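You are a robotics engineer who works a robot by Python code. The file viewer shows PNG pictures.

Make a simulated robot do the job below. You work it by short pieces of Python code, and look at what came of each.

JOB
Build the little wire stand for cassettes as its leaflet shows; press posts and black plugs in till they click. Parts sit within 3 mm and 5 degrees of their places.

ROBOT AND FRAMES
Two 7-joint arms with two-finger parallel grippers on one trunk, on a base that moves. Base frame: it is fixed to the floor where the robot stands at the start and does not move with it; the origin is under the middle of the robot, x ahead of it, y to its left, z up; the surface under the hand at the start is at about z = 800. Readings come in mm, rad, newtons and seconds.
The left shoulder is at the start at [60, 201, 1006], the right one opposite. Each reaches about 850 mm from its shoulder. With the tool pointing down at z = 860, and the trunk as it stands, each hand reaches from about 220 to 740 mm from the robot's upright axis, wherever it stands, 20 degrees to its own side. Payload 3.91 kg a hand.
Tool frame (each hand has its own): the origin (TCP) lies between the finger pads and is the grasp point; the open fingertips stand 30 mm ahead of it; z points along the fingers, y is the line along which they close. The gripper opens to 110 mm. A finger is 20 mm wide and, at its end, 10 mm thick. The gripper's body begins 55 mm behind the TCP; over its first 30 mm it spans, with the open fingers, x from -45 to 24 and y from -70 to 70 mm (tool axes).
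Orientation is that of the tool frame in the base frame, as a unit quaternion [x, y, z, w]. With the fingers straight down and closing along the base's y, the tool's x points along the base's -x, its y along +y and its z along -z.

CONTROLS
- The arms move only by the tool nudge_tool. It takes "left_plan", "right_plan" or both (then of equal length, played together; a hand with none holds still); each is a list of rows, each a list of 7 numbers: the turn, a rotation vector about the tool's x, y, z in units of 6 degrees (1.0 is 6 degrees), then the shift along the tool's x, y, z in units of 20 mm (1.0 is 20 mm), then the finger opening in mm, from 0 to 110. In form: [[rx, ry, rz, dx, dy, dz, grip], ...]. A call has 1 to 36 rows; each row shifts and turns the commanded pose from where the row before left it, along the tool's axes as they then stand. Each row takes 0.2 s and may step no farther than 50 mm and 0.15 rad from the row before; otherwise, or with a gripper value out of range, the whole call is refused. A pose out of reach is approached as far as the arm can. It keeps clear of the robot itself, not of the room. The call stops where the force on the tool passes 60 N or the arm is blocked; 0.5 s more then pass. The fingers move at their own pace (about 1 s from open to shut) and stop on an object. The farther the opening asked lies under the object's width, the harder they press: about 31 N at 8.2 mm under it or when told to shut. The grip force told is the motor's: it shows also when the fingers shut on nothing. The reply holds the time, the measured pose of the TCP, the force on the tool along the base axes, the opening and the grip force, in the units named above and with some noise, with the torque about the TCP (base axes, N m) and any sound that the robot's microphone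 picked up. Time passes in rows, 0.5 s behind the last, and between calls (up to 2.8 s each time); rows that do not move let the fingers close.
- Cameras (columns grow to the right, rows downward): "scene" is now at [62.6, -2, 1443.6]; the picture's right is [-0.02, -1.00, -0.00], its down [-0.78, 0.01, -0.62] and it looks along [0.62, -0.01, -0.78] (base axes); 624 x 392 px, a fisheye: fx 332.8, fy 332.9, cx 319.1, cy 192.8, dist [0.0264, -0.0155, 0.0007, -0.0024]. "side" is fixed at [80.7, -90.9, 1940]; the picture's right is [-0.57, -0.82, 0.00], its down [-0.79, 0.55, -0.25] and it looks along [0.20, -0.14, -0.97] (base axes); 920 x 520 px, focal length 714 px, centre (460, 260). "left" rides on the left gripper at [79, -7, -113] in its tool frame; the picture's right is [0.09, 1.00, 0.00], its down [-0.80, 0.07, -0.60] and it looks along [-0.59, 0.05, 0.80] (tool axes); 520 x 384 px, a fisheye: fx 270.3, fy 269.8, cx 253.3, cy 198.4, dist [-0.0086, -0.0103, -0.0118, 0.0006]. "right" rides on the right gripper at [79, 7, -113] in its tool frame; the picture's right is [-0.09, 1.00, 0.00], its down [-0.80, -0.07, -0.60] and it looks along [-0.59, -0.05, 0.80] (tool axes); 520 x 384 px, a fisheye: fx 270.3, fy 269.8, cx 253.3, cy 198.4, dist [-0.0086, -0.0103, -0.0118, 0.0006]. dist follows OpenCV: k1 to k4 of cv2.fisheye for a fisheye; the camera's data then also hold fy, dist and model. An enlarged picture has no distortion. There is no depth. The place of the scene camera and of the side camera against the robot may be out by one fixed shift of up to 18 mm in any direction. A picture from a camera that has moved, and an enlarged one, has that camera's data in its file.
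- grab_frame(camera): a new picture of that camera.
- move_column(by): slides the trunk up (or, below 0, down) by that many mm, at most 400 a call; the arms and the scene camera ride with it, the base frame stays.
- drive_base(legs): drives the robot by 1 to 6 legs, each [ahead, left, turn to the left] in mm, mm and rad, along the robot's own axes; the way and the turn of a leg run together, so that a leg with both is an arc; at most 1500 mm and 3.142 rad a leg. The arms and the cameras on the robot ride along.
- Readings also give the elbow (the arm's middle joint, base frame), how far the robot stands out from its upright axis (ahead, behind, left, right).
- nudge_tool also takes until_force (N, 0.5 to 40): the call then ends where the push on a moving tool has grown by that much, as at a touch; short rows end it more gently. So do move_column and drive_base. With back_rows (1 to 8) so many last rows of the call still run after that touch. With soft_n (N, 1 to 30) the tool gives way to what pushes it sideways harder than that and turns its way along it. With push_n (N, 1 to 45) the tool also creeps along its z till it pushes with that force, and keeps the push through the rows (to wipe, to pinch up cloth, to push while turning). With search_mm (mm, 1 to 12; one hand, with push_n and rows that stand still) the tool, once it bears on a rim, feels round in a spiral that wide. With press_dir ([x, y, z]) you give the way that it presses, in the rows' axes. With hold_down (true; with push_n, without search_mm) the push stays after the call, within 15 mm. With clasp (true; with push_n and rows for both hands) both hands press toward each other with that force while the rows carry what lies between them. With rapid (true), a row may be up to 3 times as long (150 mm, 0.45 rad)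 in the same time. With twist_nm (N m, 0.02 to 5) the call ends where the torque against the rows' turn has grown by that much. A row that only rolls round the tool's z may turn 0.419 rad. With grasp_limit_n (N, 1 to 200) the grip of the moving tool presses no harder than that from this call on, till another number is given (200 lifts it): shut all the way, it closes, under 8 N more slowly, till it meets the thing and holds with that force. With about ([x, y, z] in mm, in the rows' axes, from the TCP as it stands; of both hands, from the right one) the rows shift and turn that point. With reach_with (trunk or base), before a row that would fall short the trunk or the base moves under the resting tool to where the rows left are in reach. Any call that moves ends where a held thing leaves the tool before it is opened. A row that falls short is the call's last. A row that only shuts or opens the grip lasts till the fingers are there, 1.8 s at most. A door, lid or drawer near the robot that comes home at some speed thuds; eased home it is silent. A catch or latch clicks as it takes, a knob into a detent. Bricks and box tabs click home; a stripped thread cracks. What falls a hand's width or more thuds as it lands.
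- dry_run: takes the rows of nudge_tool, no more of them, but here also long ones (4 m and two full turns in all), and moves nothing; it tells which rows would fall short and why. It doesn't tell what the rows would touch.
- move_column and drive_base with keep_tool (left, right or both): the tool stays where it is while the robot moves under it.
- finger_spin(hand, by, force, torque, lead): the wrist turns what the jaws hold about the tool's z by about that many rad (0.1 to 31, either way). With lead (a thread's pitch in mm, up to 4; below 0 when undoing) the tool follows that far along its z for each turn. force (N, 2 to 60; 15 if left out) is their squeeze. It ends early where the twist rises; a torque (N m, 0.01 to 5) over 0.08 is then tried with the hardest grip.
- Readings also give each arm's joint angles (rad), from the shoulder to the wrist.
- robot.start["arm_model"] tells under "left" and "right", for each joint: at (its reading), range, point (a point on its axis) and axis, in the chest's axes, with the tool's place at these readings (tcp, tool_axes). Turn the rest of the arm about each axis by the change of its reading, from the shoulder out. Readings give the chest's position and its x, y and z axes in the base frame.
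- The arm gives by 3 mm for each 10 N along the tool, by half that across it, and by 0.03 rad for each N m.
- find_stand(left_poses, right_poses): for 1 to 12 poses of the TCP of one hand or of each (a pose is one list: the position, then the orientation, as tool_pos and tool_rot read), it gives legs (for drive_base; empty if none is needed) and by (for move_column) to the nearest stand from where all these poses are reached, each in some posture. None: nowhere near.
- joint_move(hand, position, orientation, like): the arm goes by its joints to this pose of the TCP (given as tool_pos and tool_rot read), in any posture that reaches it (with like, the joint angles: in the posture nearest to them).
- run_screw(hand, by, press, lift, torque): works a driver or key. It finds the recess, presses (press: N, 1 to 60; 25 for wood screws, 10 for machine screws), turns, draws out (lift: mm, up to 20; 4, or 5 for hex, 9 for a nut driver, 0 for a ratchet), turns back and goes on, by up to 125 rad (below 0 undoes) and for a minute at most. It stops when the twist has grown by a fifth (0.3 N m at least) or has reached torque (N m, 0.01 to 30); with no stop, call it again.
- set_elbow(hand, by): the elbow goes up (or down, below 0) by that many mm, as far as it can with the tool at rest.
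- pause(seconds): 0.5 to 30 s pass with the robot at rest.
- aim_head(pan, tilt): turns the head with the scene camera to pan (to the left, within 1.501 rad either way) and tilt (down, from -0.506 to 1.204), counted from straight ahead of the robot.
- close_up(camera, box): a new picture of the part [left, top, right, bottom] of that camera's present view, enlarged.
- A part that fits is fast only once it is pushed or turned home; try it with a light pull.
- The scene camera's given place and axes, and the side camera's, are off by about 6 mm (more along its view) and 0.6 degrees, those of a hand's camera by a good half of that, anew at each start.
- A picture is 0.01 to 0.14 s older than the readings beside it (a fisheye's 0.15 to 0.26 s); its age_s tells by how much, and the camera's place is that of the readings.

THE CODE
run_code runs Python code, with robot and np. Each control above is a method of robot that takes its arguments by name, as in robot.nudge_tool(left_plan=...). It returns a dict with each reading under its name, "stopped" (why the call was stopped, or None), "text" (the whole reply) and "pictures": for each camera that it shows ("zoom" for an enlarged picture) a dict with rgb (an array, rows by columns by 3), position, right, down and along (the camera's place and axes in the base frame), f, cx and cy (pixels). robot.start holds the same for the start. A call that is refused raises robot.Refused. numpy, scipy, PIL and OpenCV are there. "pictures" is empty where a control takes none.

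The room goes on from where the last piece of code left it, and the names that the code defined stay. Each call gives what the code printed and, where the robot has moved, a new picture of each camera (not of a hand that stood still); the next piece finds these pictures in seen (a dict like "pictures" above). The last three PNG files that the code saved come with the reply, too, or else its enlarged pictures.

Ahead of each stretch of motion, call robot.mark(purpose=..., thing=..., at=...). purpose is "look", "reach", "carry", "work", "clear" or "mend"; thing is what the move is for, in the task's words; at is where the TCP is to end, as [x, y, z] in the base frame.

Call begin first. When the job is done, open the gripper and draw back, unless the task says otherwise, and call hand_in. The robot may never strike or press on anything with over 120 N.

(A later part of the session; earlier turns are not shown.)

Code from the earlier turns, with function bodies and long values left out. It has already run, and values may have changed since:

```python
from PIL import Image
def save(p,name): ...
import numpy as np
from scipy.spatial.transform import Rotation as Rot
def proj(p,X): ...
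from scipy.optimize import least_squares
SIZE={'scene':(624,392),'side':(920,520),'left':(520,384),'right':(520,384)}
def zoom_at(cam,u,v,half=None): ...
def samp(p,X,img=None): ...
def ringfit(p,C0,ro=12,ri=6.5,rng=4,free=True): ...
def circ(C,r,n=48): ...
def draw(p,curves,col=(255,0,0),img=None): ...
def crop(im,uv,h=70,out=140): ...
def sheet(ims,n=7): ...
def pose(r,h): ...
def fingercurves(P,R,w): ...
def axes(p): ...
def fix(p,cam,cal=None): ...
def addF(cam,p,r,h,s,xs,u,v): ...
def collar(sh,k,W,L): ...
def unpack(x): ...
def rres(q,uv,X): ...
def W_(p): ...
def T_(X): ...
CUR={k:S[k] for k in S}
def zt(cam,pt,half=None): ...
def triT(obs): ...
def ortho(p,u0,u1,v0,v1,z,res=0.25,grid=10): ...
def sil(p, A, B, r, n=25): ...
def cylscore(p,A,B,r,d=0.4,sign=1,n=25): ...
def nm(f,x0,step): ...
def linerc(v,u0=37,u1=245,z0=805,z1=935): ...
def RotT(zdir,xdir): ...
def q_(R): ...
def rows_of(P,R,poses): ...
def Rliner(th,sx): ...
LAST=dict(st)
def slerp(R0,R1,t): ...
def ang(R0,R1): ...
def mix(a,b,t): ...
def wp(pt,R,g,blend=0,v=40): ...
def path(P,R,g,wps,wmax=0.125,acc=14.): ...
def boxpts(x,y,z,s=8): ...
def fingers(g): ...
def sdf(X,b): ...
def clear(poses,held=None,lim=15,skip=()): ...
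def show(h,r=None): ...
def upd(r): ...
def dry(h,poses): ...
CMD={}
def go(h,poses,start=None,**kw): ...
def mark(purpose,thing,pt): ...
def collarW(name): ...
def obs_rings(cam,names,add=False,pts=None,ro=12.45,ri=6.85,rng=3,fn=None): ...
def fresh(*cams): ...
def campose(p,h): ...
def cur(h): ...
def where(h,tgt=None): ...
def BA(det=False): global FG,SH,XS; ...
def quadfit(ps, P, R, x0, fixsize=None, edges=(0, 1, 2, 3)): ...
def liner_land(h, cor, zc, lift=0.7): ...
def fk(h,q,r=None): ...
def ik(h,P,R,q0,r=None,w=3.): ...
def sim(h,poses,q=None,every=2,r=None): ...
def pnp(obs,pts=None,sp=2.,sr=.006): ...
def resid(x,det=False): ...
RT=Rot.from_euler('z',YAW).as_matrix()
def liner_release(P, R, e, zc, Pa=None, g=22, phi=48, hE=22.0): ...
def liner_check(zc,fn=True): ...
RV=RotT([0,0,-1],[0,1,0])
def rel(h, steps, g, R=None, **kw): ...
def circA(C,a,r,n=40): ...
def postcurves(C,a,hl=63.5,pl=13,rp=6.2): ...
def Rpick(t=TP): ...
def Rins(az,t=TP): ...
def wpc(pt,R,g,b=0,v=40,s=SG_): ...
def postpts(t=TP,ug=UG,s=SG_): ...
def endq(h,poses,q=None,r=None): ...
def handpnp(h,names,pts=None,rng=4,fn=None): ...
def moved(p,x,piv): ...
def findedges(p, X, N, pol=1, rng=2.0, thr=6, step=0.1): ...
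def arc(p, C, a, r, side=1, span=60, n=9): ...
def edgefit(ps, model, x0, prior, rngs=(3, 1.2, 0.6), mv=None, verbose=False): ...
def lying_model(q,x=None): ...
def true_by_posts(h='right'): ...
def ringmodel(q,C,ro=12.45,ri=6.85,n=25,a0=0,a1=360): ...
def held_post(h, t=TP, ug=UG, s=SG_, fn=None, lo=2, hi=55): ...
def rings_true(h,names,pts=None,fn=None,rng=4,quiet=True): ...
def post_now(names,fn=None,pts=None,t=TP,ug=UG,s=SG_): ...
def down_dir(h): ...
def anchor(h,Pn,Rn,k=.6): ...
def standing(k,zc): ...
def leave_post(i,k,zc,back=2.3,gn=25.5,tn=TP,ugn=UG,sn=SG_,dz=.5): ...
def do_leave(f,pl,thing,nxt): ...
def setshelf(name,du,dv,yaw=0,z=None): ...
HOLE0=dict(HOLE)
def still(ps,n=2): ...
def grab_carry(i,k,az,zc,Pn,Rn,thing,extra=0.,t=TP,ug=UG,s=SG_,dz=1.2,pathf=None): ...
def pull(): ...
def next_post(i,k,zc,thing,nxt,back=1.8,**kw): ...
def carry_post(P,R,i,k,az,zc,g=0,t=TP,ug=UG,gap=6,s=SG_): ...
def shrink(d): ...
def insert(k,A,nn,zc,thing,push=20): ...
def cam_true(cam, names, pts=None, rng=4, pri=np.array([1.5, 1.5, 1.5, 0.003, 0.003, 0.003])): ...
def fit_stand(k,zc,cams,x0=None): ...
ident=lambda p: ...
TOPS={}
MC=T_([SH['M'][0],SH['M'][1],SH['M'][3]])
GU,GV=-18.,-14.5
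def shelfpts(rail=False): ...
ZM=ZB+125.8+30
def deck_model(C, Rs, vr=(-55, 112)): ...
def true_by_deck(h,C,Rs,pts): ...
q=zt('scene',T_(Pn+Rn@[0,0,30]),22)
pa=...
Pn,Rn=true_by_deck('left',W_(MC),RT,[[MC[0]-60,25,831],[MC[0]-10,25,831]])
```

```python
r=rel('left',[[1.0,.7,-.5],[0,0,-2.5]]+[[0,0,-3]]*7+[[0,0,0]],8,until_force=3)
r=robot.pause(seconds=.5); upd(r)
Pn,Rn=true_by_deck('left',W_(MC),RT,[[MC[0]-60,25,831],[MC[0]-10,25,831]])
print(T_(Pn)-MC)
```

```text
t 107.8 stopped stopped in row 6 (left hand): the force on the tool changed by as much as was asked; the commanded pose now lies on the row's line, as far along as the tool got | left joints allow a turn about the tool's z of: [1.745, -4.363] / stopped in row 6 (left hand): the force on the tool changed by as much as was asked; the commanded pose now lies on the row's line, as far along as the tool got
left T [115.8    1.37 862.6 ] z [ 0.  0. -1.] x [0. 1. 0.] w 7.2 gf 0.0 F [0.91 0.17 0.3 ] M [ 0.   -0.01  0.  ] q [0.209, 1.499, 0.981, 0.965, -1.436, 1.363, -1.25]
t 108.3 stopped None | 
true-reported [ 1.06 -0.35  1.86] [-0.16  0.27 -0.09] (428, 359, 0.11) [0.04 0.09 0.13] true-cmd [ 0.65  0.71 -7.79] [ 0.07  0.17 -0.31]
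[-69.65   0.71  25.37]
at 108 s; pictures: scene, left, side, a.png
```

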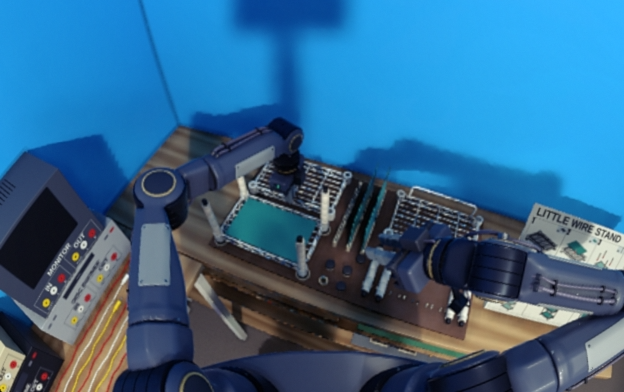

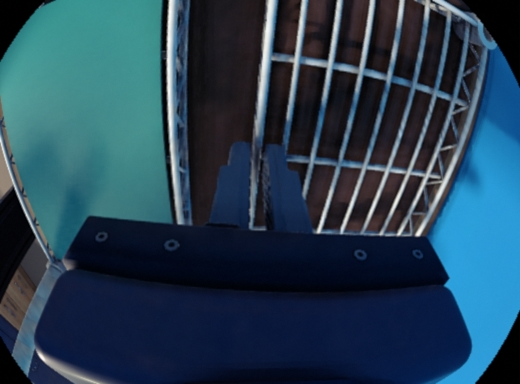

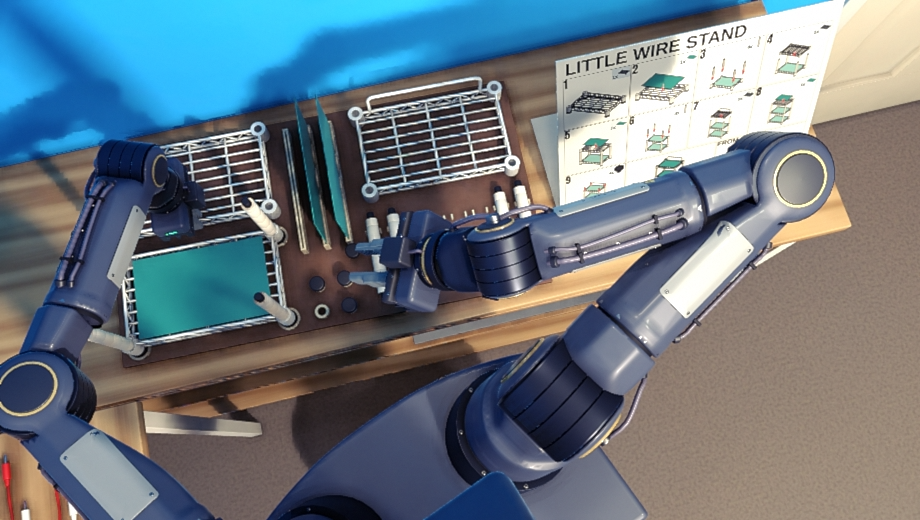

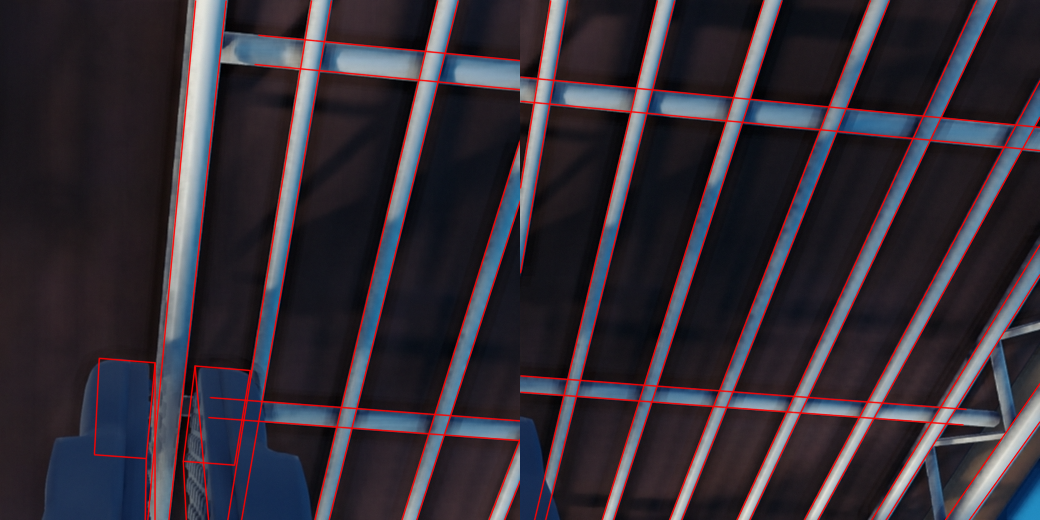

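```python
CMD['left']=(Pn,RV)
r=rel('left',[[-.4,0,0],[0,0,0],[0,0,-2],[0,0,-2],[0,0,-2],[0,0,-3],[0,0,-3],[0,0,-3]],4.1,until_force=5)
```

```text
t 109.8 stopped stopped in row 5 (left hand): the force on the tool changed by as much as was asked; the commanded pose now lies on the row's line, as far along as the tool got | left joints allow a turn about the tool's z of: [1.745, -4.363] / stopped in row 5 (left hand): the force on the tool changed by as much as was asked; the commanded pose now lies on the row's line, as far along as the tool got
left T [115.27   1.58 862.6 ] z [ 0. -0. -1.] x [ 0.  1. -0.] w 4.2 gf 2.7 F [-0.09 -0.8  -0.7 ] M [-0.03 -0.03  0.06] q [0.213, 1.497, 0.981, 0.969, -1.429, 1.358, -1.251]
at 110 s; pictures: scene, left, side
```

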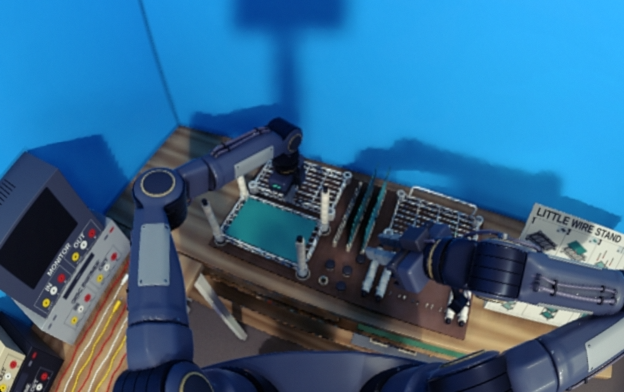

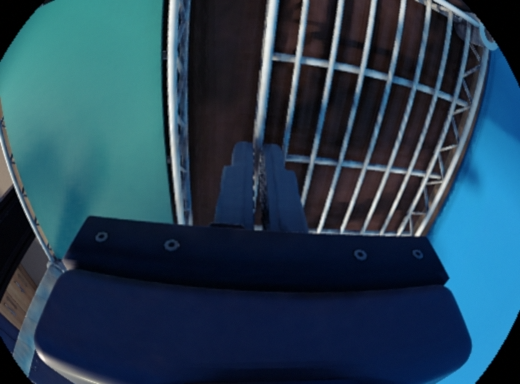

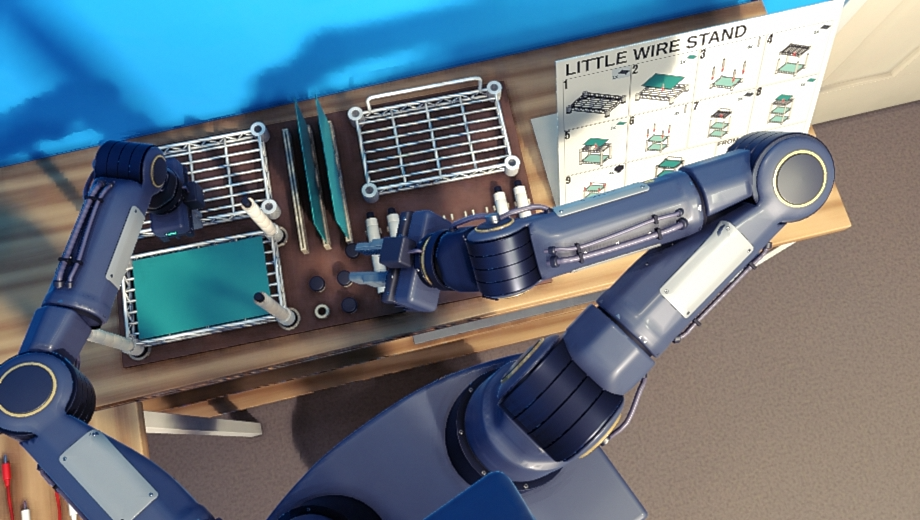

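```python
mark('carry','middle shelf',[MC[0]-70,0,871])
r=rel('left',[[0,0,-.5],[0,0,0],[0,0,0],[0,0,0],[0,0,2],[0,0,3],[0,0,3],[0,0,.5]]+[[0,0,0]]*4,0)
print(np.array(r['left_mean force'])@RT)
def shelf_pose(C0,cams,R0=None,rng=5,fn='a.png',keys=('nl','nr','fl','fr'),pri=np.array([4,4,4,.04,.03,.02])):
    R0=RT if R0 is None else R0; ob=[]; ims=[]
    for cam,c in cams:
        for k in keys:
            X=C0+R0@np.array([*HOLE0[k],0.]); uv=proj(c(fix(CUR[cam],cam)),X)[0]
            if not(12<uv[0]<SIZE[cam][0]-12 and 12<uv[1]<SIZE[cam][1]-12): continue
            q=c(fix(zoom_at(cam,*uv),cam)); C,_,_,sc=ringfit(q,X,12.45,6.85,rng,free=False)
            ims.append(crop(draw(q,[circ(C,12.45),circ(C,6.85)],col=(255,0,0) if sc>11 else (0,0,255)),proj(q,C)[0],70))
            if sc>11: ob.append((cam,k,q,proj(q,C)[0]))
    def geo(x): return C0+x[:3],Rot.from_rotvec(x[3:]).as_matrix()@R0
    def f(x):
        C,Rs=geo(x); return np.r_[np.concatenate([rres(q,uv,C+Rs@np.array([*HOLE0[k],0.]))/.1 for _,k,q,uv in ob]),x/pri]
    s=least_squares(f,np.zeros(6),x_scale=pri,loss='soft_l1'); C,Rs=geo(s.x); sd=np.sqrt(np.diag(np.linalg.inv(s.jac.T@s.jac)))
    print([(a,b) for a,b,_,_ in ob],'res',round(np.abs(s.fun[:-6]).max()*.1,2),'sd',sd[:3],np.degrees(sd[3:]))
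    print('shelf',T_(C),'rot',np.degrees(Rot.from_matrix(RT.T@Rs).as_rotvec()))
    if fn: Image.fromarray(sheet(ims,4)).save(fn)
    return C,Rs
fresh(); csc=cam_true('scene',['T_nl','T_fl','T_fr','T_nr'])
C,Rs=shelf_pose(W_(MC+[0,0,4]),[('side',ident),('scene',csc)])
```

```text
t 112.7 stopped None | left joints allow a turn about the tool's z of: [1.745, -4.363]
left T [115.94   1.55 870.7 ] z [ 0.  0. -1.] x [0. 1. 0.] w 4.0 gf 30.4 F [ 1.23 -0.34 -2.9 ] M [-0.05  0.22  0.02] q [0.209, 1.482, 0.981, 0.972, -1.421, 1.368, -1.251]
[ 0.16  0.09 -2.55]
scene ['T_nl', 'T_fl', 'T_fr'] [-0.52  0.09 -0.4 ] [-0.01 -0.04 -0.  ] res 0.05
[('side', 'nr'), ('side', 'fr'), ('scene', 'nl'), ('scene', 'fr')] res 0.07 sd [0.27 0.06 0.35] [0.07 0.15 0.05]
shelf [184.6    0.37 841.98] rot [ 0.18  2.62 -0.15]
at 113 s; pictures: scene, left, side, a.png
```

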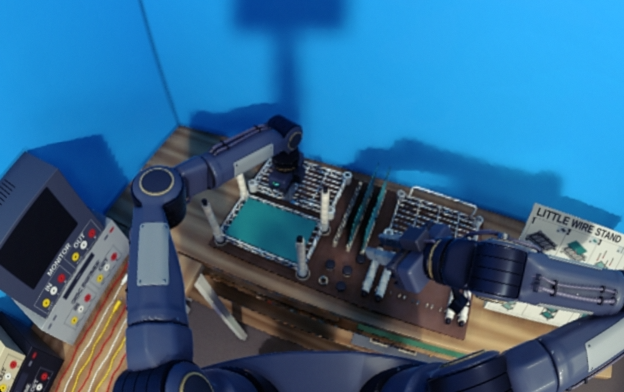

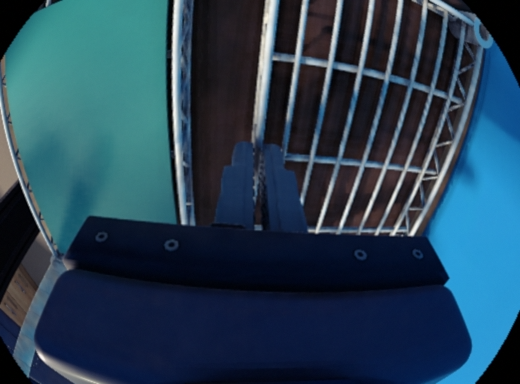

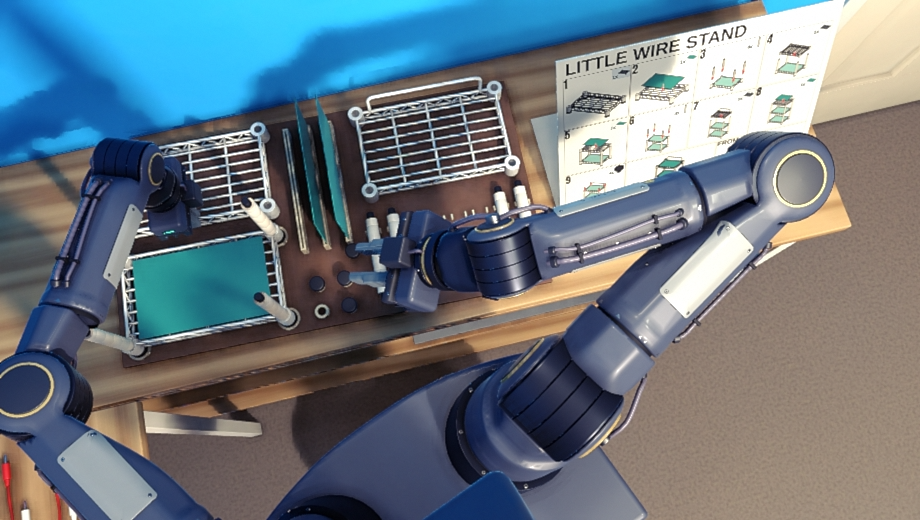

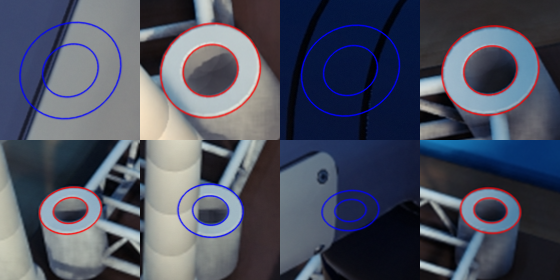

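```python
r=rel('left',[[0,0,2],[0,0,3],[0,0,2]]+[[0,0,0]]*3,0); print(np.array(r['left_mean force'])@RT)
fresh(); csc=cam_true('scene',['T_nl','T_fl','T_fr','T_nr'])
C,Rs=shelf_pose(C+[0,0,6],[('side',ident),('scene',csc)],Rs)
r=robot.pause(seconds=2); upd(r); show('left'); print(np.array(r['left_mean force'])@RT)
fresh(); csc=cam_true('scene',['T_nl','T_fl','T_fr','T_nr'])
C,Rs=shelf_pose(C,[('side',ident),('scene',csc)],Rs)
q=zt('left',T_(cur('left')[0])+[0,0,-30],35); save(q,'b.png')
```

```text
t 114.0 stopped None | left joints allow a turn about the tool's z of: [1.745, -4.363]
left T [114.12   0.22 877.3 ] z [ 0. -0. -1.] x [ 0.  1. -0.] w 4.0 gf 30.8 F [ 0.01  0.22 -2.7 ] M [0.01 0.19 0.  ] q [0.206, 1.47, 0.983, 0.979, -1.412, 1.379, -1.246]
[-0.22  0.01 -3.07]
scene ['T_nl', 'T_fl', 'T_fr'] [-0.58  0.1  -0.39] [-0.01 -0.04 -0.  ] res 0.06
[('side', 'nr'), ('side', 'fr'), ('scene', 'nl'), ('scene', 'nr'), ('scene', 'fr')] res 0.05 sd [0.21 0.05 0.27] [0.06 0.09 0.04]
shelf [184.47  -0.87 848.86] rot [ 0.25  3.03 -0.16]
t 116.0 stopped None | 
left T [115.35   1.4  878.7 ] z [ 0. -0. -1.] x [ 0.  1. -0.] w 4.0 gf 30.9 F [-0.3  0.2 -3.7] M [-0.02  0.23 -0.03] q [0.204, 1.47, 0.983, 0.976, -1.412, 1.379, -1.25]
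[ 0.15  0.06 -2.82]
scene ['T_nl', 'T_fl', 'T_fr'] [-0.59  0.07 -0.4 ] [-0.01 -0.04 -0.  ] res 0.05
[('side', 'nr'), ('side', 'fr'), ('scene', 'nl'), ('scene', 'fr')] res 0.06 sd [0.27 0.06 0.34] [0.07 0.15 0.05]
shelf [184.89  -0.11 848.72] rot [ 0.23  3.19 -0.15]
at 116 s; pictures: scene, left, side, a.png, b.png
```

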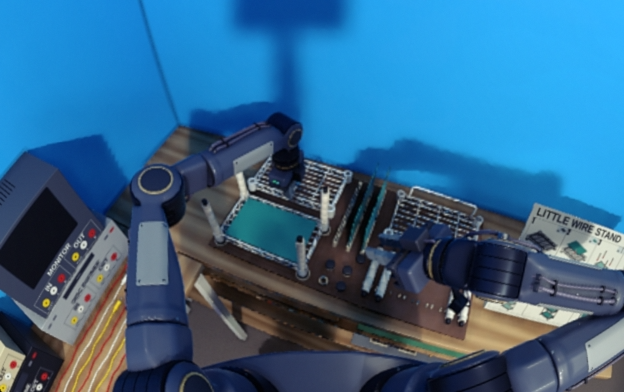

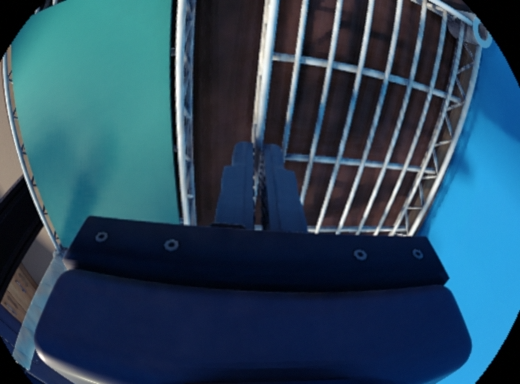

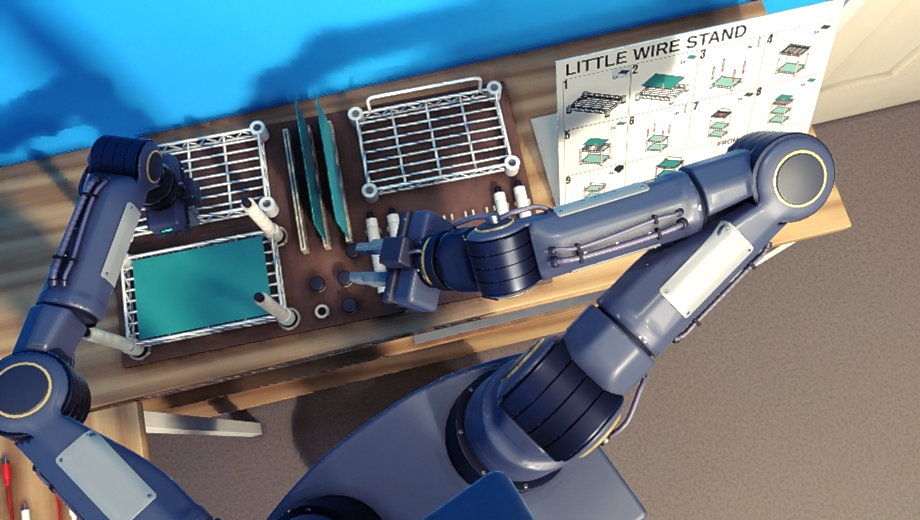

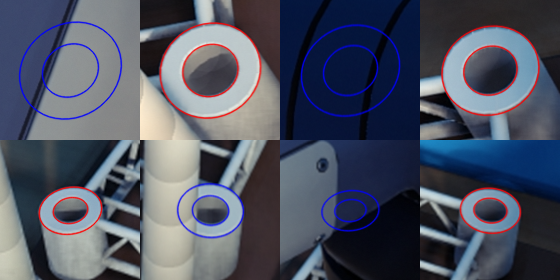

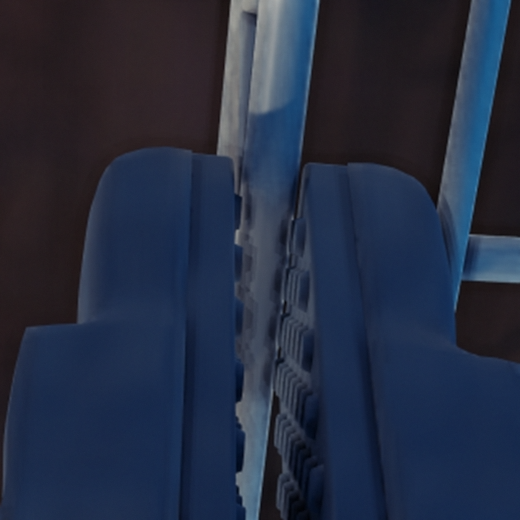

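```python
def inhand(h,C,Rs,pts,fn='a.png',vr=(-20,112)):
    # shelf pose in the tool frame, from the hand camera
    fresh(h); P,R=cur(h); ps=[zt(h,T_(C+Rs@np.array(p,float)),70) for p in pts]; model=deck_model(C,Rs,vr); piv=P+R@[0,0,28]
    x,st_,sd=edgefit(ps,model,np.zeros(6),np.array([2,2,2,.01,.01,.01]),rngs=(2.5,1.2,.5),mv=lambda p,x:moved(p,x,piv))
    Q=Rot.from_rotvec(x[3:]).as_matrix(); Pn=piv+Q@(P-piv)+x[:3]; Rn=Q@R
    Ct,Rt=Rn.T@(C-Pn),Rn.T@Rs
    print('tip in shelf',Rs.T@(Pn+Rn@[0,0,30]-C),'shelf rot vs RV',np.round(np.degrees(Rot.from_matrix(RT.T@RV@Rt).as_rotvec()),3).tolist(),st_)
    if fn: Image.fromarray(np.hstack([draw(moved(p,x,piv),[m[0] for m in model(moved(p,x,piv))]) for p in ps])).save(fn)
    return Ct,Rt
IP=[[-55,30,-7],[0,30,-7],[45,40,-7]]
Ct,Rt=inhand('left',C,Rs,IP)
r=robot.pause(seconds=1.5); upd(r)
Ct,Rt=inhand('left',C,Rs,IP)
```

```text
tip in shelf [-69.94   0.77  -4.09] shelf rot vs RV [0.259, 2.732, 0.135] (1064, 749, 0.146)
t 117.5 stopped None | 
tip in shelf [-69.95   0.79  -4.04] shelf rot vs RV [0.246, 2.781, 0.144] (1074, 766, 0.142)
at 118 s; pictures: scene, side, a.png
```

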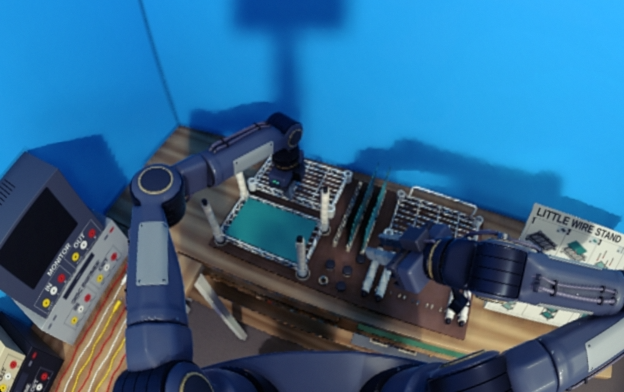

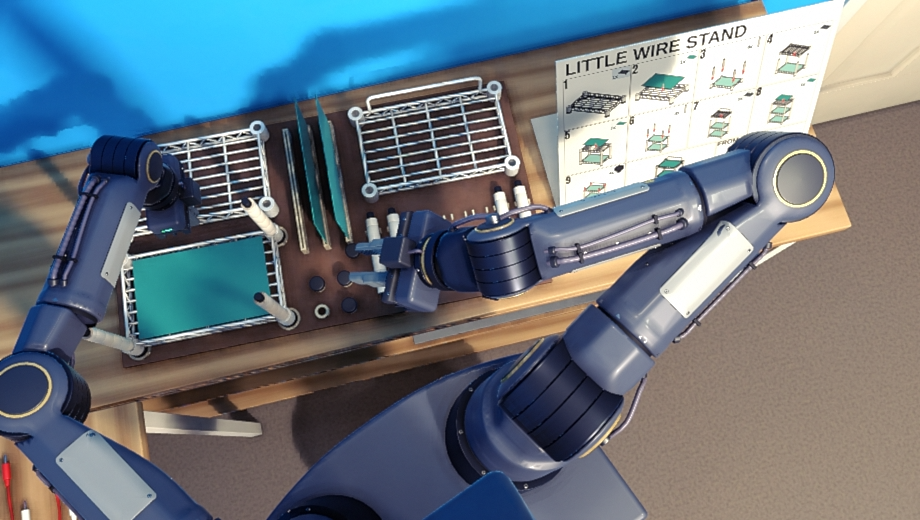

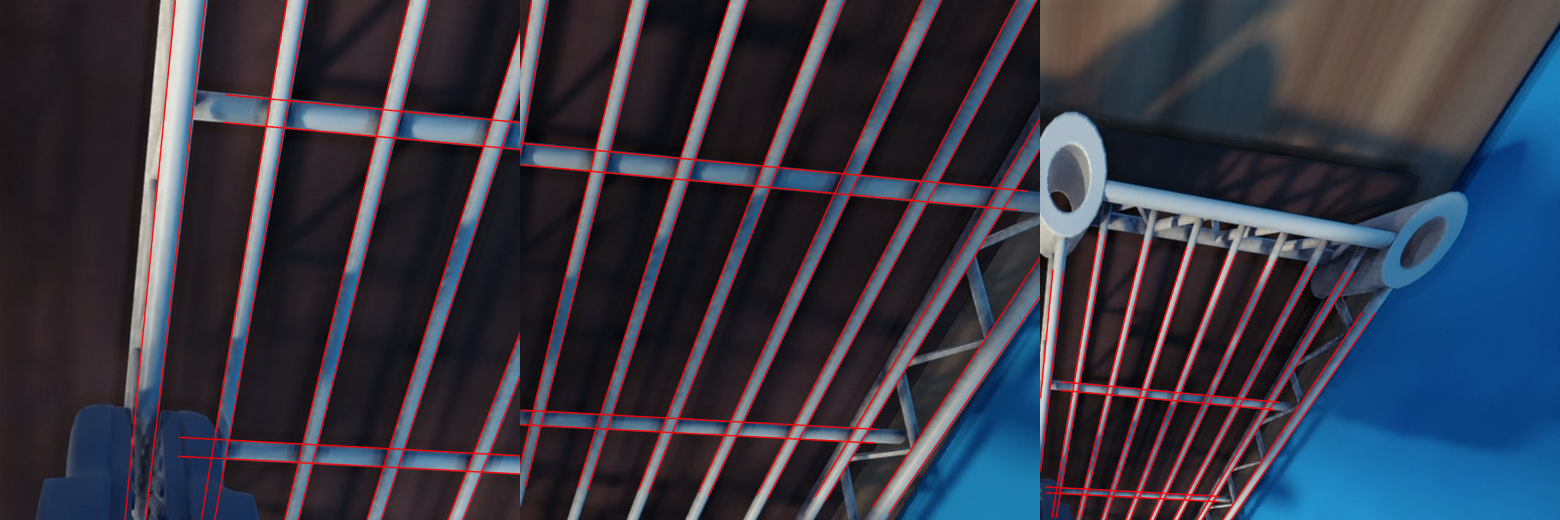

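```python
def place_pose(h,C,Rs,tgt,yaw,extra=0.):
    Rg=RT@Rot.from_euler('z',yaw,degrees=True).as_matrix()@Rot.from_euler('y',-extra,degrees=True).as_matrix(); Q=Rg@Rs.T; P,R=CMD[h]
    return W_(tgt)+Q@(P-C),Q@R
Rs=RT@Rot.from_rotvec(np.radians([.24,3.2,-.15])).as_matrix()
Pt,Rt_=place_pose('left',C,Rs,[.54,.37,ZM+12.4+6],-.125,.15)
P,R=CMD['left']; top=Pt[2]+12
ws=[dict(P=P+[0,0,50]+RT@[3,0,0],R=R,g=0,b=15,v=26),dict(P=np.r_[(P+RT@[3,0,0])[:2],top+5],R=Rt_,g=0,b=28,v=26),dict(P=np.r_[Pt[:2],top],R=Rt_,g=0,b=12,v=26),dict(P=Pt,R=Rt_,g=0,b=0,v=8)]
pb=path(P,R,0,ws,acc=6)
held=(shelfpts()@Rs.T+C-P)@R
print(len(pb),clear(pb,held,skip=('M',)),dry('left',pb))
mark('carry','middle shelf',T_(Pt))
r=go('left',still(pb),start=CMD['left'])
fresh(); csc=cam_true('scene',['T_nl','T_fl','T_fr','T_nr']); 
C,Rs=shelf_pose(W_([.54,.37,ZM+18.4]),[('side',ident),('scene',csc)],fn='b.png')
Ct,Rt=inhand('left',C,Rs,IP)
```

```text
19 {('body', 'post_fl_849'): (6.2, 0), ('held', 'bench'): (11.6, 0), ('held', 'post_fl_849'): (5.9, 18), ('held', 'post_fr_849'): (5.9, 18), ('held', 'post_nl_849'): (5.6, 18), ('held', 'post_nr_849'): (5.6, 18)} every row is in reach
t 121.8 stopped None | left joints allow a turn about the tool's z of: [2.094, -4.363]
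 err [-3.08 -1.01 -1.87] [-0.01 -0.33 -0.32]
left T [ -71.96    2.52 1047.9 ] z [ 0.07 -0.01 -1.  ] x [ 0.    1.   -0.01] w 4.1 gf 31.2 F [-0.47  1.1  -2.7 ] M [0.02 0.21 0.03] q [0.635, 0.909, 1.307, 1.836, -1.18, 1.445, -0.948]
scene ['T_nl', 'T_fl', 'T_fr'] [-1.04 -0.17 -0.7 ] [-0.   -0.07  0.02] res 0.09
[('side', 'nr'), ('side', 'fl'), ('side', 'fr'), ('scene', 'nl'), ('scene', 'nr'), ('scene', 'fr')] res 0.47 sd [0.16 0.06 0.25] [0.06 0.07 0.03]
shelf [  -1.11    1.57 1021.21] rot [ 0.03 -0.21 -0.29]
tip in shelf [-69.99   0.86  -3.99] shelf rot vs RV [0.288, 3.143, 0.127] (927, 656, 0.138)
at 122 s; pictures: scene, left, side, b.png, a.png
```

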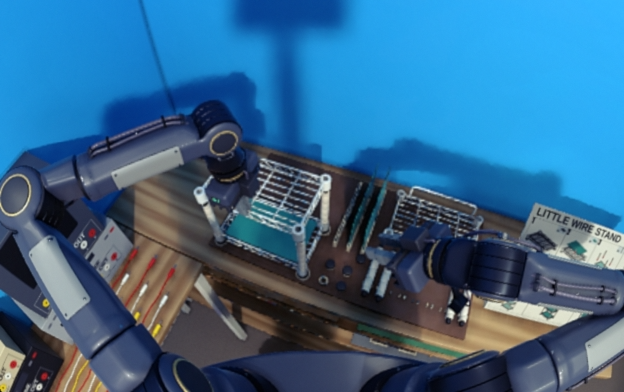

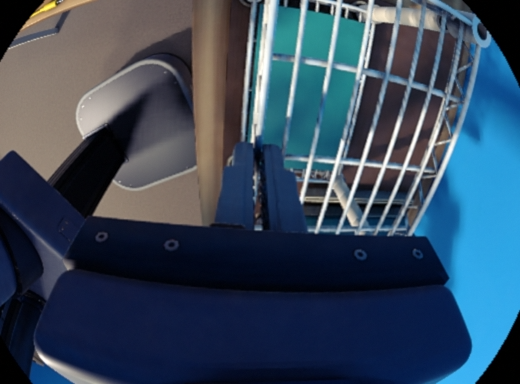

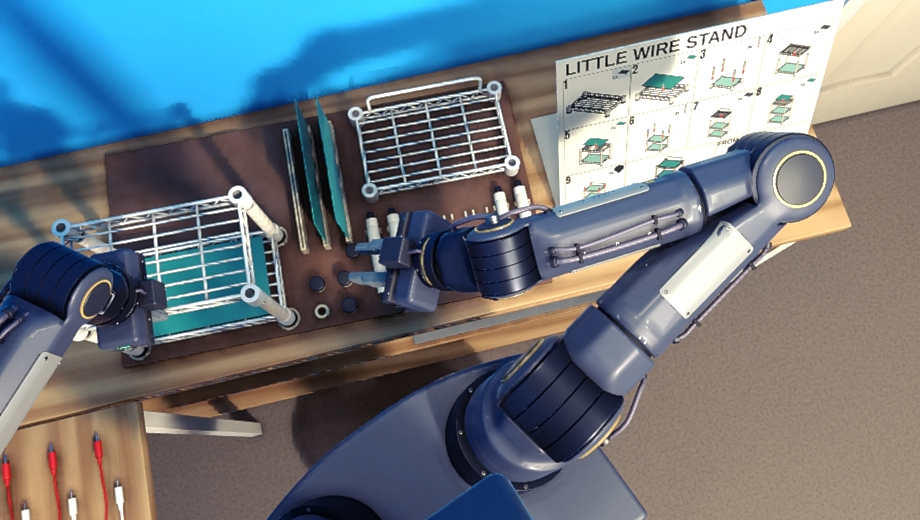

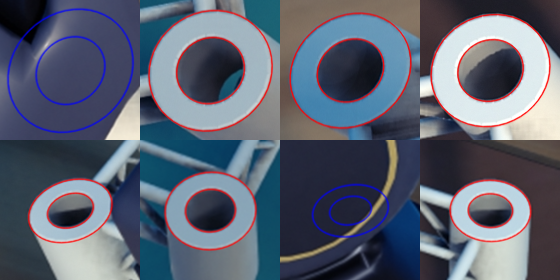

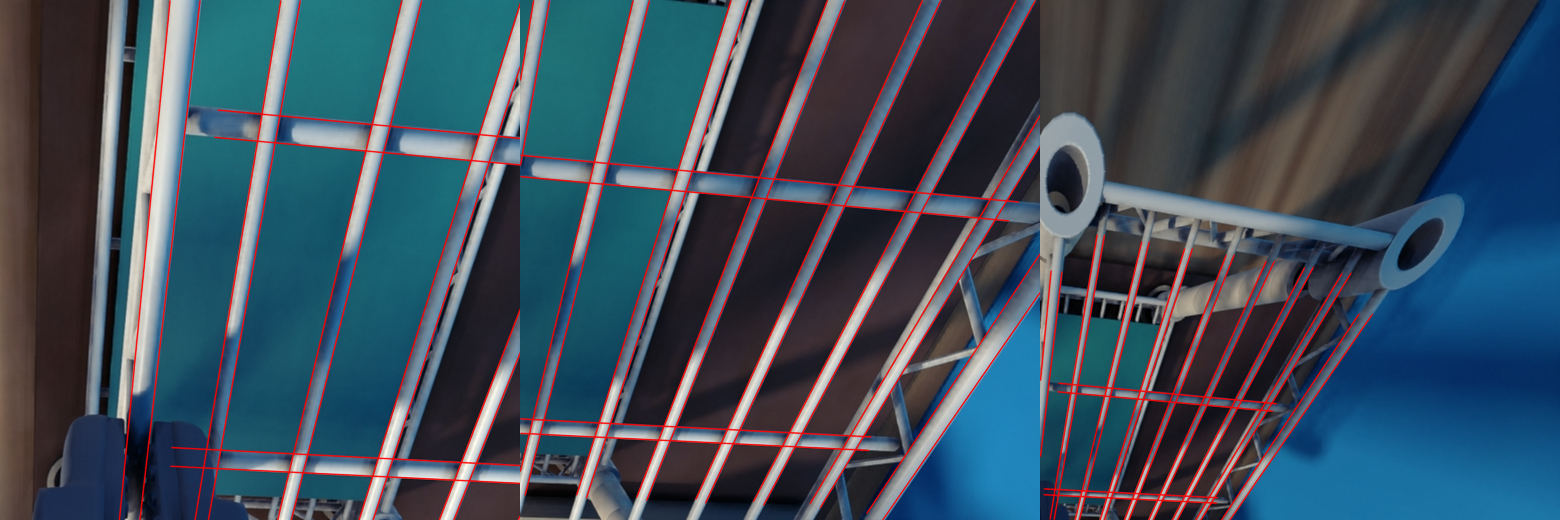

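```python
def rel_collars(C,Rs,zs,cams,tops=None,fn='a.png'):
    # lateral offset collar-vs-post in each view; zs: height of post shoulders
    tops=tops or TOPS; rowsA=[];b=[];ims=[]
    for cam,c,hf in cams:
        for k in HOLE0:
            x_=tops[k]; Tp=W_([x_[2],x_[3],zs]); Cb=C+Rs@np.array([*HOLE0[k],-30.]); Ctp=C+Rs@np.array([*HOLE0[k],0.])
            uv=proj(c(fix(CUR[cam],cam)),Tp)[0]
            if not(12<uv[0]<SIZE[cam][0]-12 and 12<uv[1]<SIZE[cam][1]-12): continue
            q=c(zt(cam,T_(Tp)+[0,0,8],hf)); w=Tp-q['position']; w[2]=0; w/=np.linalg.norm(w); s=np.array([-w[1],w[0],0])
            out=[]
            for A,B,r_ in ((Tp-[0,0,35],Tp-[0,0,2],9.5),(Cb+[0,0,1],Ctp-[0,0,1],12.45)):
                x,st_,sd=edgefit([q],lambda q,x:[(X,N,0) for X,N in sil(q,A+s*x[0],B+s*x[0],r_,30)],np.zeros(1),np.array([2.]),rngs=(2,.8,.4)); out.append((x[0],st_[1]))
            ims.append(crop(draw(q,[X for X,N in sil(q,Tp-[0,0,35]+s*out[0][0],Tp+s*out[0][0],9.5)]+[X for X,N in sil(q,Cb+s*out[1][0],Ctp+s*out[1][0],12.45)]+[circ(Cb+s*out[1][0],12.45)]),proj(q,Tp+[0,0,10])[0],max(60,np.ptp(proj(q,circ(Tp,30)),axis=0).max()/1.6),260))
            off=(Cb-Tp)@s+out[1][0]-out[0][0]; sT=s@RT
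            ok=min(out[0][1],out[1][1])>=30; print(cam,k,'dir',sT[:2],'off',round(off,2),'model',round((Cb-Tp)@s,2),[o[1] for o in out],ok)
            if ok: rowsA.append([sT[0],sT[1],(-HOLE0[k][1]*sT[0]+HOLE0[k][0]*sT[1])*np.pi/180]); b.append(off)
    if fn: Image.fromarray(sheet(ims,4)).save(fn)
    A=np.array(rowsA); x=np.linalg.lstsq(A,np.array(b),rcond=None)[0]; print('shelf-posts du,dv,yaw',x,'res',A@x-b,'sd/0.1',np.sqrt(np.diag(np.linalg.pinv(A.T@A)))*.1); return x
crt=cam_true('right',['T_nl','T_fl'])
xx=rel_collars(C,Rs,ZM-30,[('right',crt,38),('side',ident,40),('scene',csc,36)])
```

```text
right ['T_nl', 'T_fl'] [-1.31 -0.33  0.03] [-0.01 -0.07  0.07] res 0.02
right fl dir [-0.93  0.37] off 1.11 model 1.45 [29, 19] False
right fr dir [-0.81  0.58] off 2.48 model 2.08 [59, 31] True
right nl dir [-0.99  0.13] off 1.88 model 1.38 [31, 38] True
right nr dir [-0.97  0.24] off 2.73 model 2.23 [58, 57] True
side fl dir [-0.77  0.63] off 1.49 model 1.56 [44, 28] False
side fr dir [-0.52  0.85] off 1.75 model 1.82 [51, 57] True
side nl dir [-0.89  0.46] off 1.85 model 1.72 [34, 8] False
side nr dir [-0.69  0.72] off 2.42 model 2.35 [48, 58] True
scene fl dir [-0.67  0.74] off 1.71 model 1.56 [3, 1] False
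scene fr dir [-0.34  0.94] off 1.49 model 1.58 [46, 53] True
scene nl dir [-0.8  0.6] off 1.98 model 1.81 [51, 32] True
scene nr dir [-0.47  0.88] off 2.2 model 2.14 [54, 60] True
shelf-posts du,dv,yaw [-2.14  0.83 -0.19] res [-0.08 -0.02 -0.02  0.08  0.1  -0.06  0.05 -0.07] sd/0.1 [0.07 0.08 0.02]
at 122 s; pictures: a.png
```

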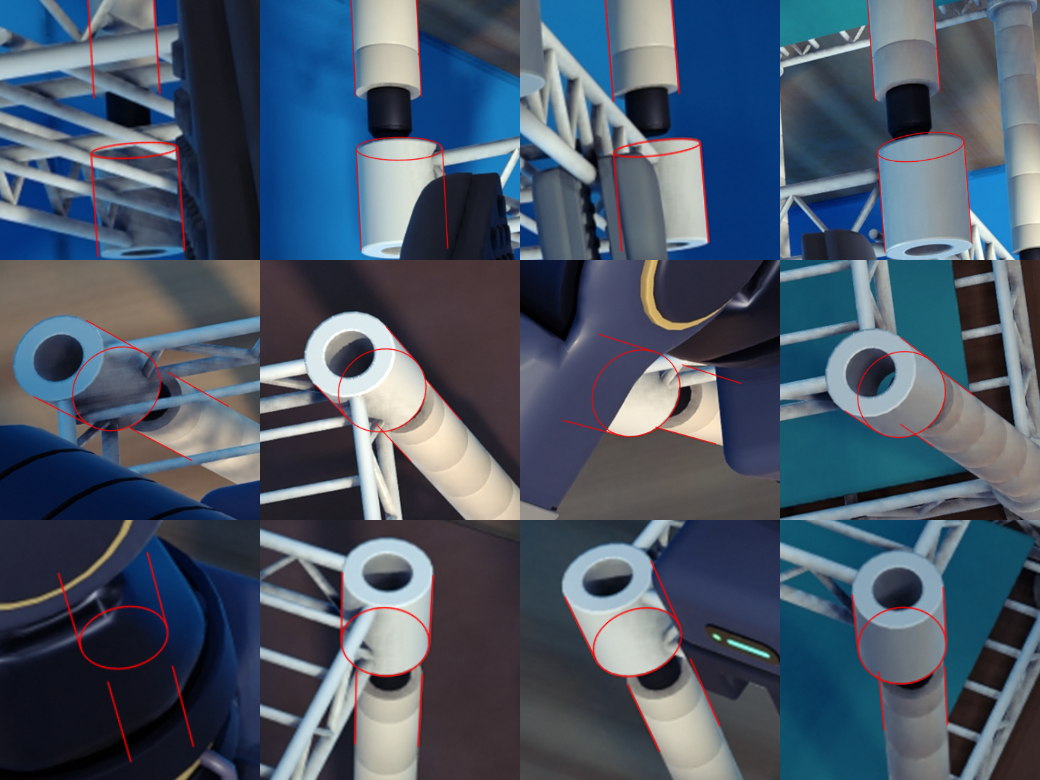

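```python
def shift_about(h,C,d,yaw=0,pitch=0):
    Q=RT@Rot.from_rotvec(np.radians([0,pitch,yaw])).as_matrix()@RT.T; P,R=CMD[h]
    return C+RT@np.array(d,float)+Q@(P-C),Q@R
P1,R1=shift_about('left',C,[1.5,-.55,-.8],.15)
r=go('left',still([(P1,R1,0)]),start=CMD['left'])
fresh(); csc=cam_true('scene',['T_nl','T_fl','T_fr','T_nr']); crt=cam_true('right',['T_nl','T_fl'])
C,Rs=shelf_pose(C+RT@[1.5,-.5,-.8],[('side',ident),('scene',csc)],fn=None)
xx=rel_collars(C,Rs,ZM-30,[('right',crt,38),('side',ident,40),('scene',csc,36)])
```

```text
t 122.5 stopped None | left joints allow a turn about the tool's z of: [2.094, -4.363]
 err [-1.99  1.64 -4.31] [ 0.1  -0.4  -0.45]
left T [ -70.33    2.02 1046.  ] z [ 0.07 -0.01 -1.  ] x [ 0.    1.   -0.01] w 4.1 gf 31.1 F [-0.37 -0.16 -2.5 ] M [-0.03  0.22  0.  ] q [0.63, 0.913, 1.302, 1.831, -1.182, 1.443, -0.946]
scene ['T_nl', 'T_fl', 'T_fr'] [-0.62 -0.02 -0.43] [-0.01 -0.05  0.  ] res 0.06
right ['T_nl', 'T_fl'] [-1.37 -0.39  0.02] [-0.01 -0.08  0.08] res 0.02
[('side', 'nr'), ('side', 'fl'), ('side', 'fr'), ('scene', 'nl'), ('scene', 'nr'), ('scene', 'fr')] res 0.31 sd [0.16 0.06 0.24] [0.06 0.07 0.03]
shelf [   0.46    0.74 1021.35] rot [ 0.03 -0.14 -0.31]
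right fl dir [-0.93  0.37] off 0.26 model -0.32 [30, 12] False
right fr dir [-0.81  0.58] off 0.77 model 0.37 [60, 35] True
right nl dir [-0.99  0.13] off 0.14 model -0.28 [31, 42] True
right nr dir [-0.97  0.24] off 1.04 model 0.6 [58, 57] True
side fl dir [-0.77  0.63] off -0.23 model -0.2 [40, 27] False
side fr dir [-0.52  0.85] off 0.31 model 0.31 [50, 58] True
side nl dir [-0.89  0.46] off -0.02 model -0.05 [36, 7] False
side nr dir [-0.69  0.72] off 0.79 model 0.73 [52, 57] True
scene fl dir [-0.67  0.74] off 0.54 model -0.13 [1, 3] False
scene fr dir [-0.34  0.94] off 0.24 model 0.26 [46, 53] True
scene nl dir [-0.8  0.6] off 0.18 model 0.07 [60, 33] True
scene nr dir [-0.47  0.88] off 0.81 model 0.72 [54, 60] True
shelf-posts du,dv,yaw [-0.51  0.09 -0.21] res [-0.1  -0.02 -0.03  0.05  0.12 -0.07  0.09 -0.05] sd/0.1 [0.07 0.08 0.02]
at 123 s; pictures: scene, side, a.png
```

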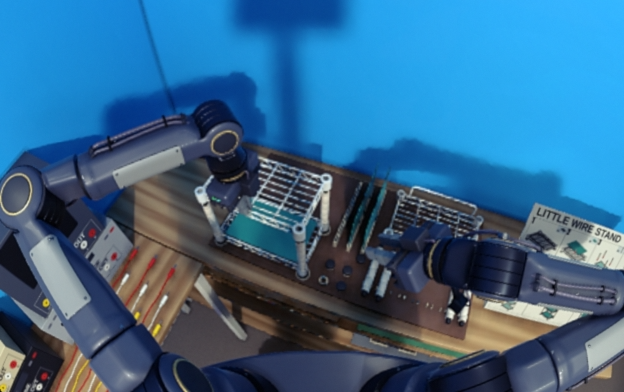

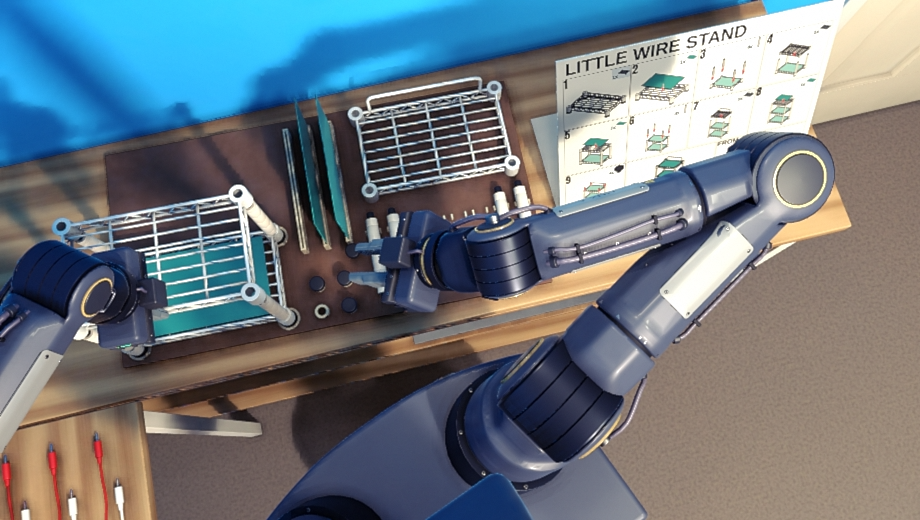

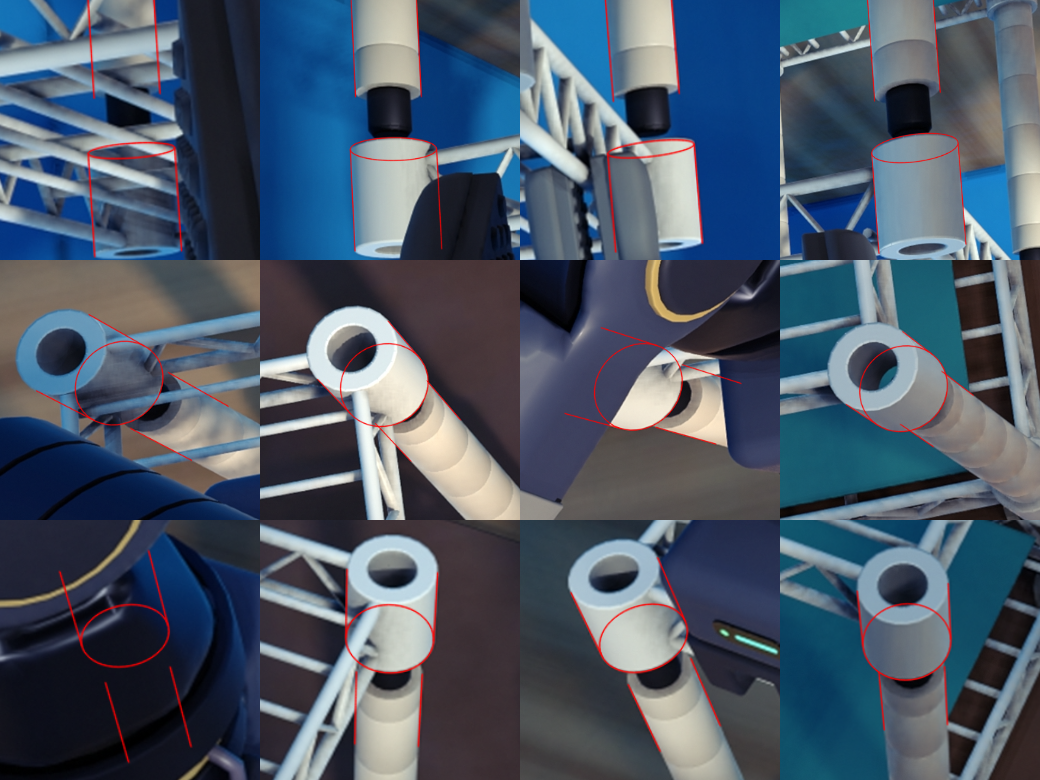

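```python
P1,R1=shift_about('left',C,[.3,0,-1],.2)
ps=[(P1,R1,0)]+[(P1-[0,0,2.*k],R1,0) for k in range(1,10)]
mark('carry','middle shelf',T_(P1)-[0,0,14.6])
r=go('left',ps,start=CMD['left'],until_force=6)
r=robot.pause(seconds=.5); upd(r); print(np.array(r['left_mean force'])@RT)
fresh(); csc=cam_true('scene',['T_nl','T_fl','T_fr','T_nr']); crt=cam_true('right',['T_nl','T_fl'])
C,Rs=shelf_pose(np.r_[C[:2],LAST['left_tool_pos'][2]-25.5],[('side',ident),('scene',csc)],fn='b.png')
q=crt(zt('right',[0,-120,990],70)); save(q,'a.png')
```

```text
t 124.8 stopped None | left joints allow a turn about the tool's z of: [2.094, -5.76]
 err [-3.07  0.84 -1.36] [ 0.2  -0.39 -0.21]
left T [ -70.33    1.26 1030.  ] z [ 0.07 -0.   -1.  ] x [-0.  1. -0.] w 4.1 gf 31.3 F [ 1.04 -0.64  1.3 ] M [ 0.01  0.16 -0.01] q [0.628, 0.934, 1.267, 1.848, -1.215, 1.408, -0.927]
t 125.3 stopped None | 
[ 0.64 -1.25  1.94]
scene ['T_nl', 'T_fl', 'T_fr'] [-0.93 -0.1   0.43] [ 0.03 -0.03 -0.03] res 0.02
right ['T_nl', 'T_fl'] [-1.4  -0.54 -0.01] [-0.02 -0.1   0.12] res 0.02
[('side', 'nr'), ('side', 'fl'), ('side', 'fr'), ('scene', 'nl'), ('scene', 'nr'), ('scene', 'fr')] res 0.4 sd [0.18 0.11 0.31] [0.09 0.07 0.05]
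shelf [   0.59    0.58 1005.56] rot [ 0.01  0.01 -0.09]
at 125 s; pictures: scene, left, side, b.png, a.png
```

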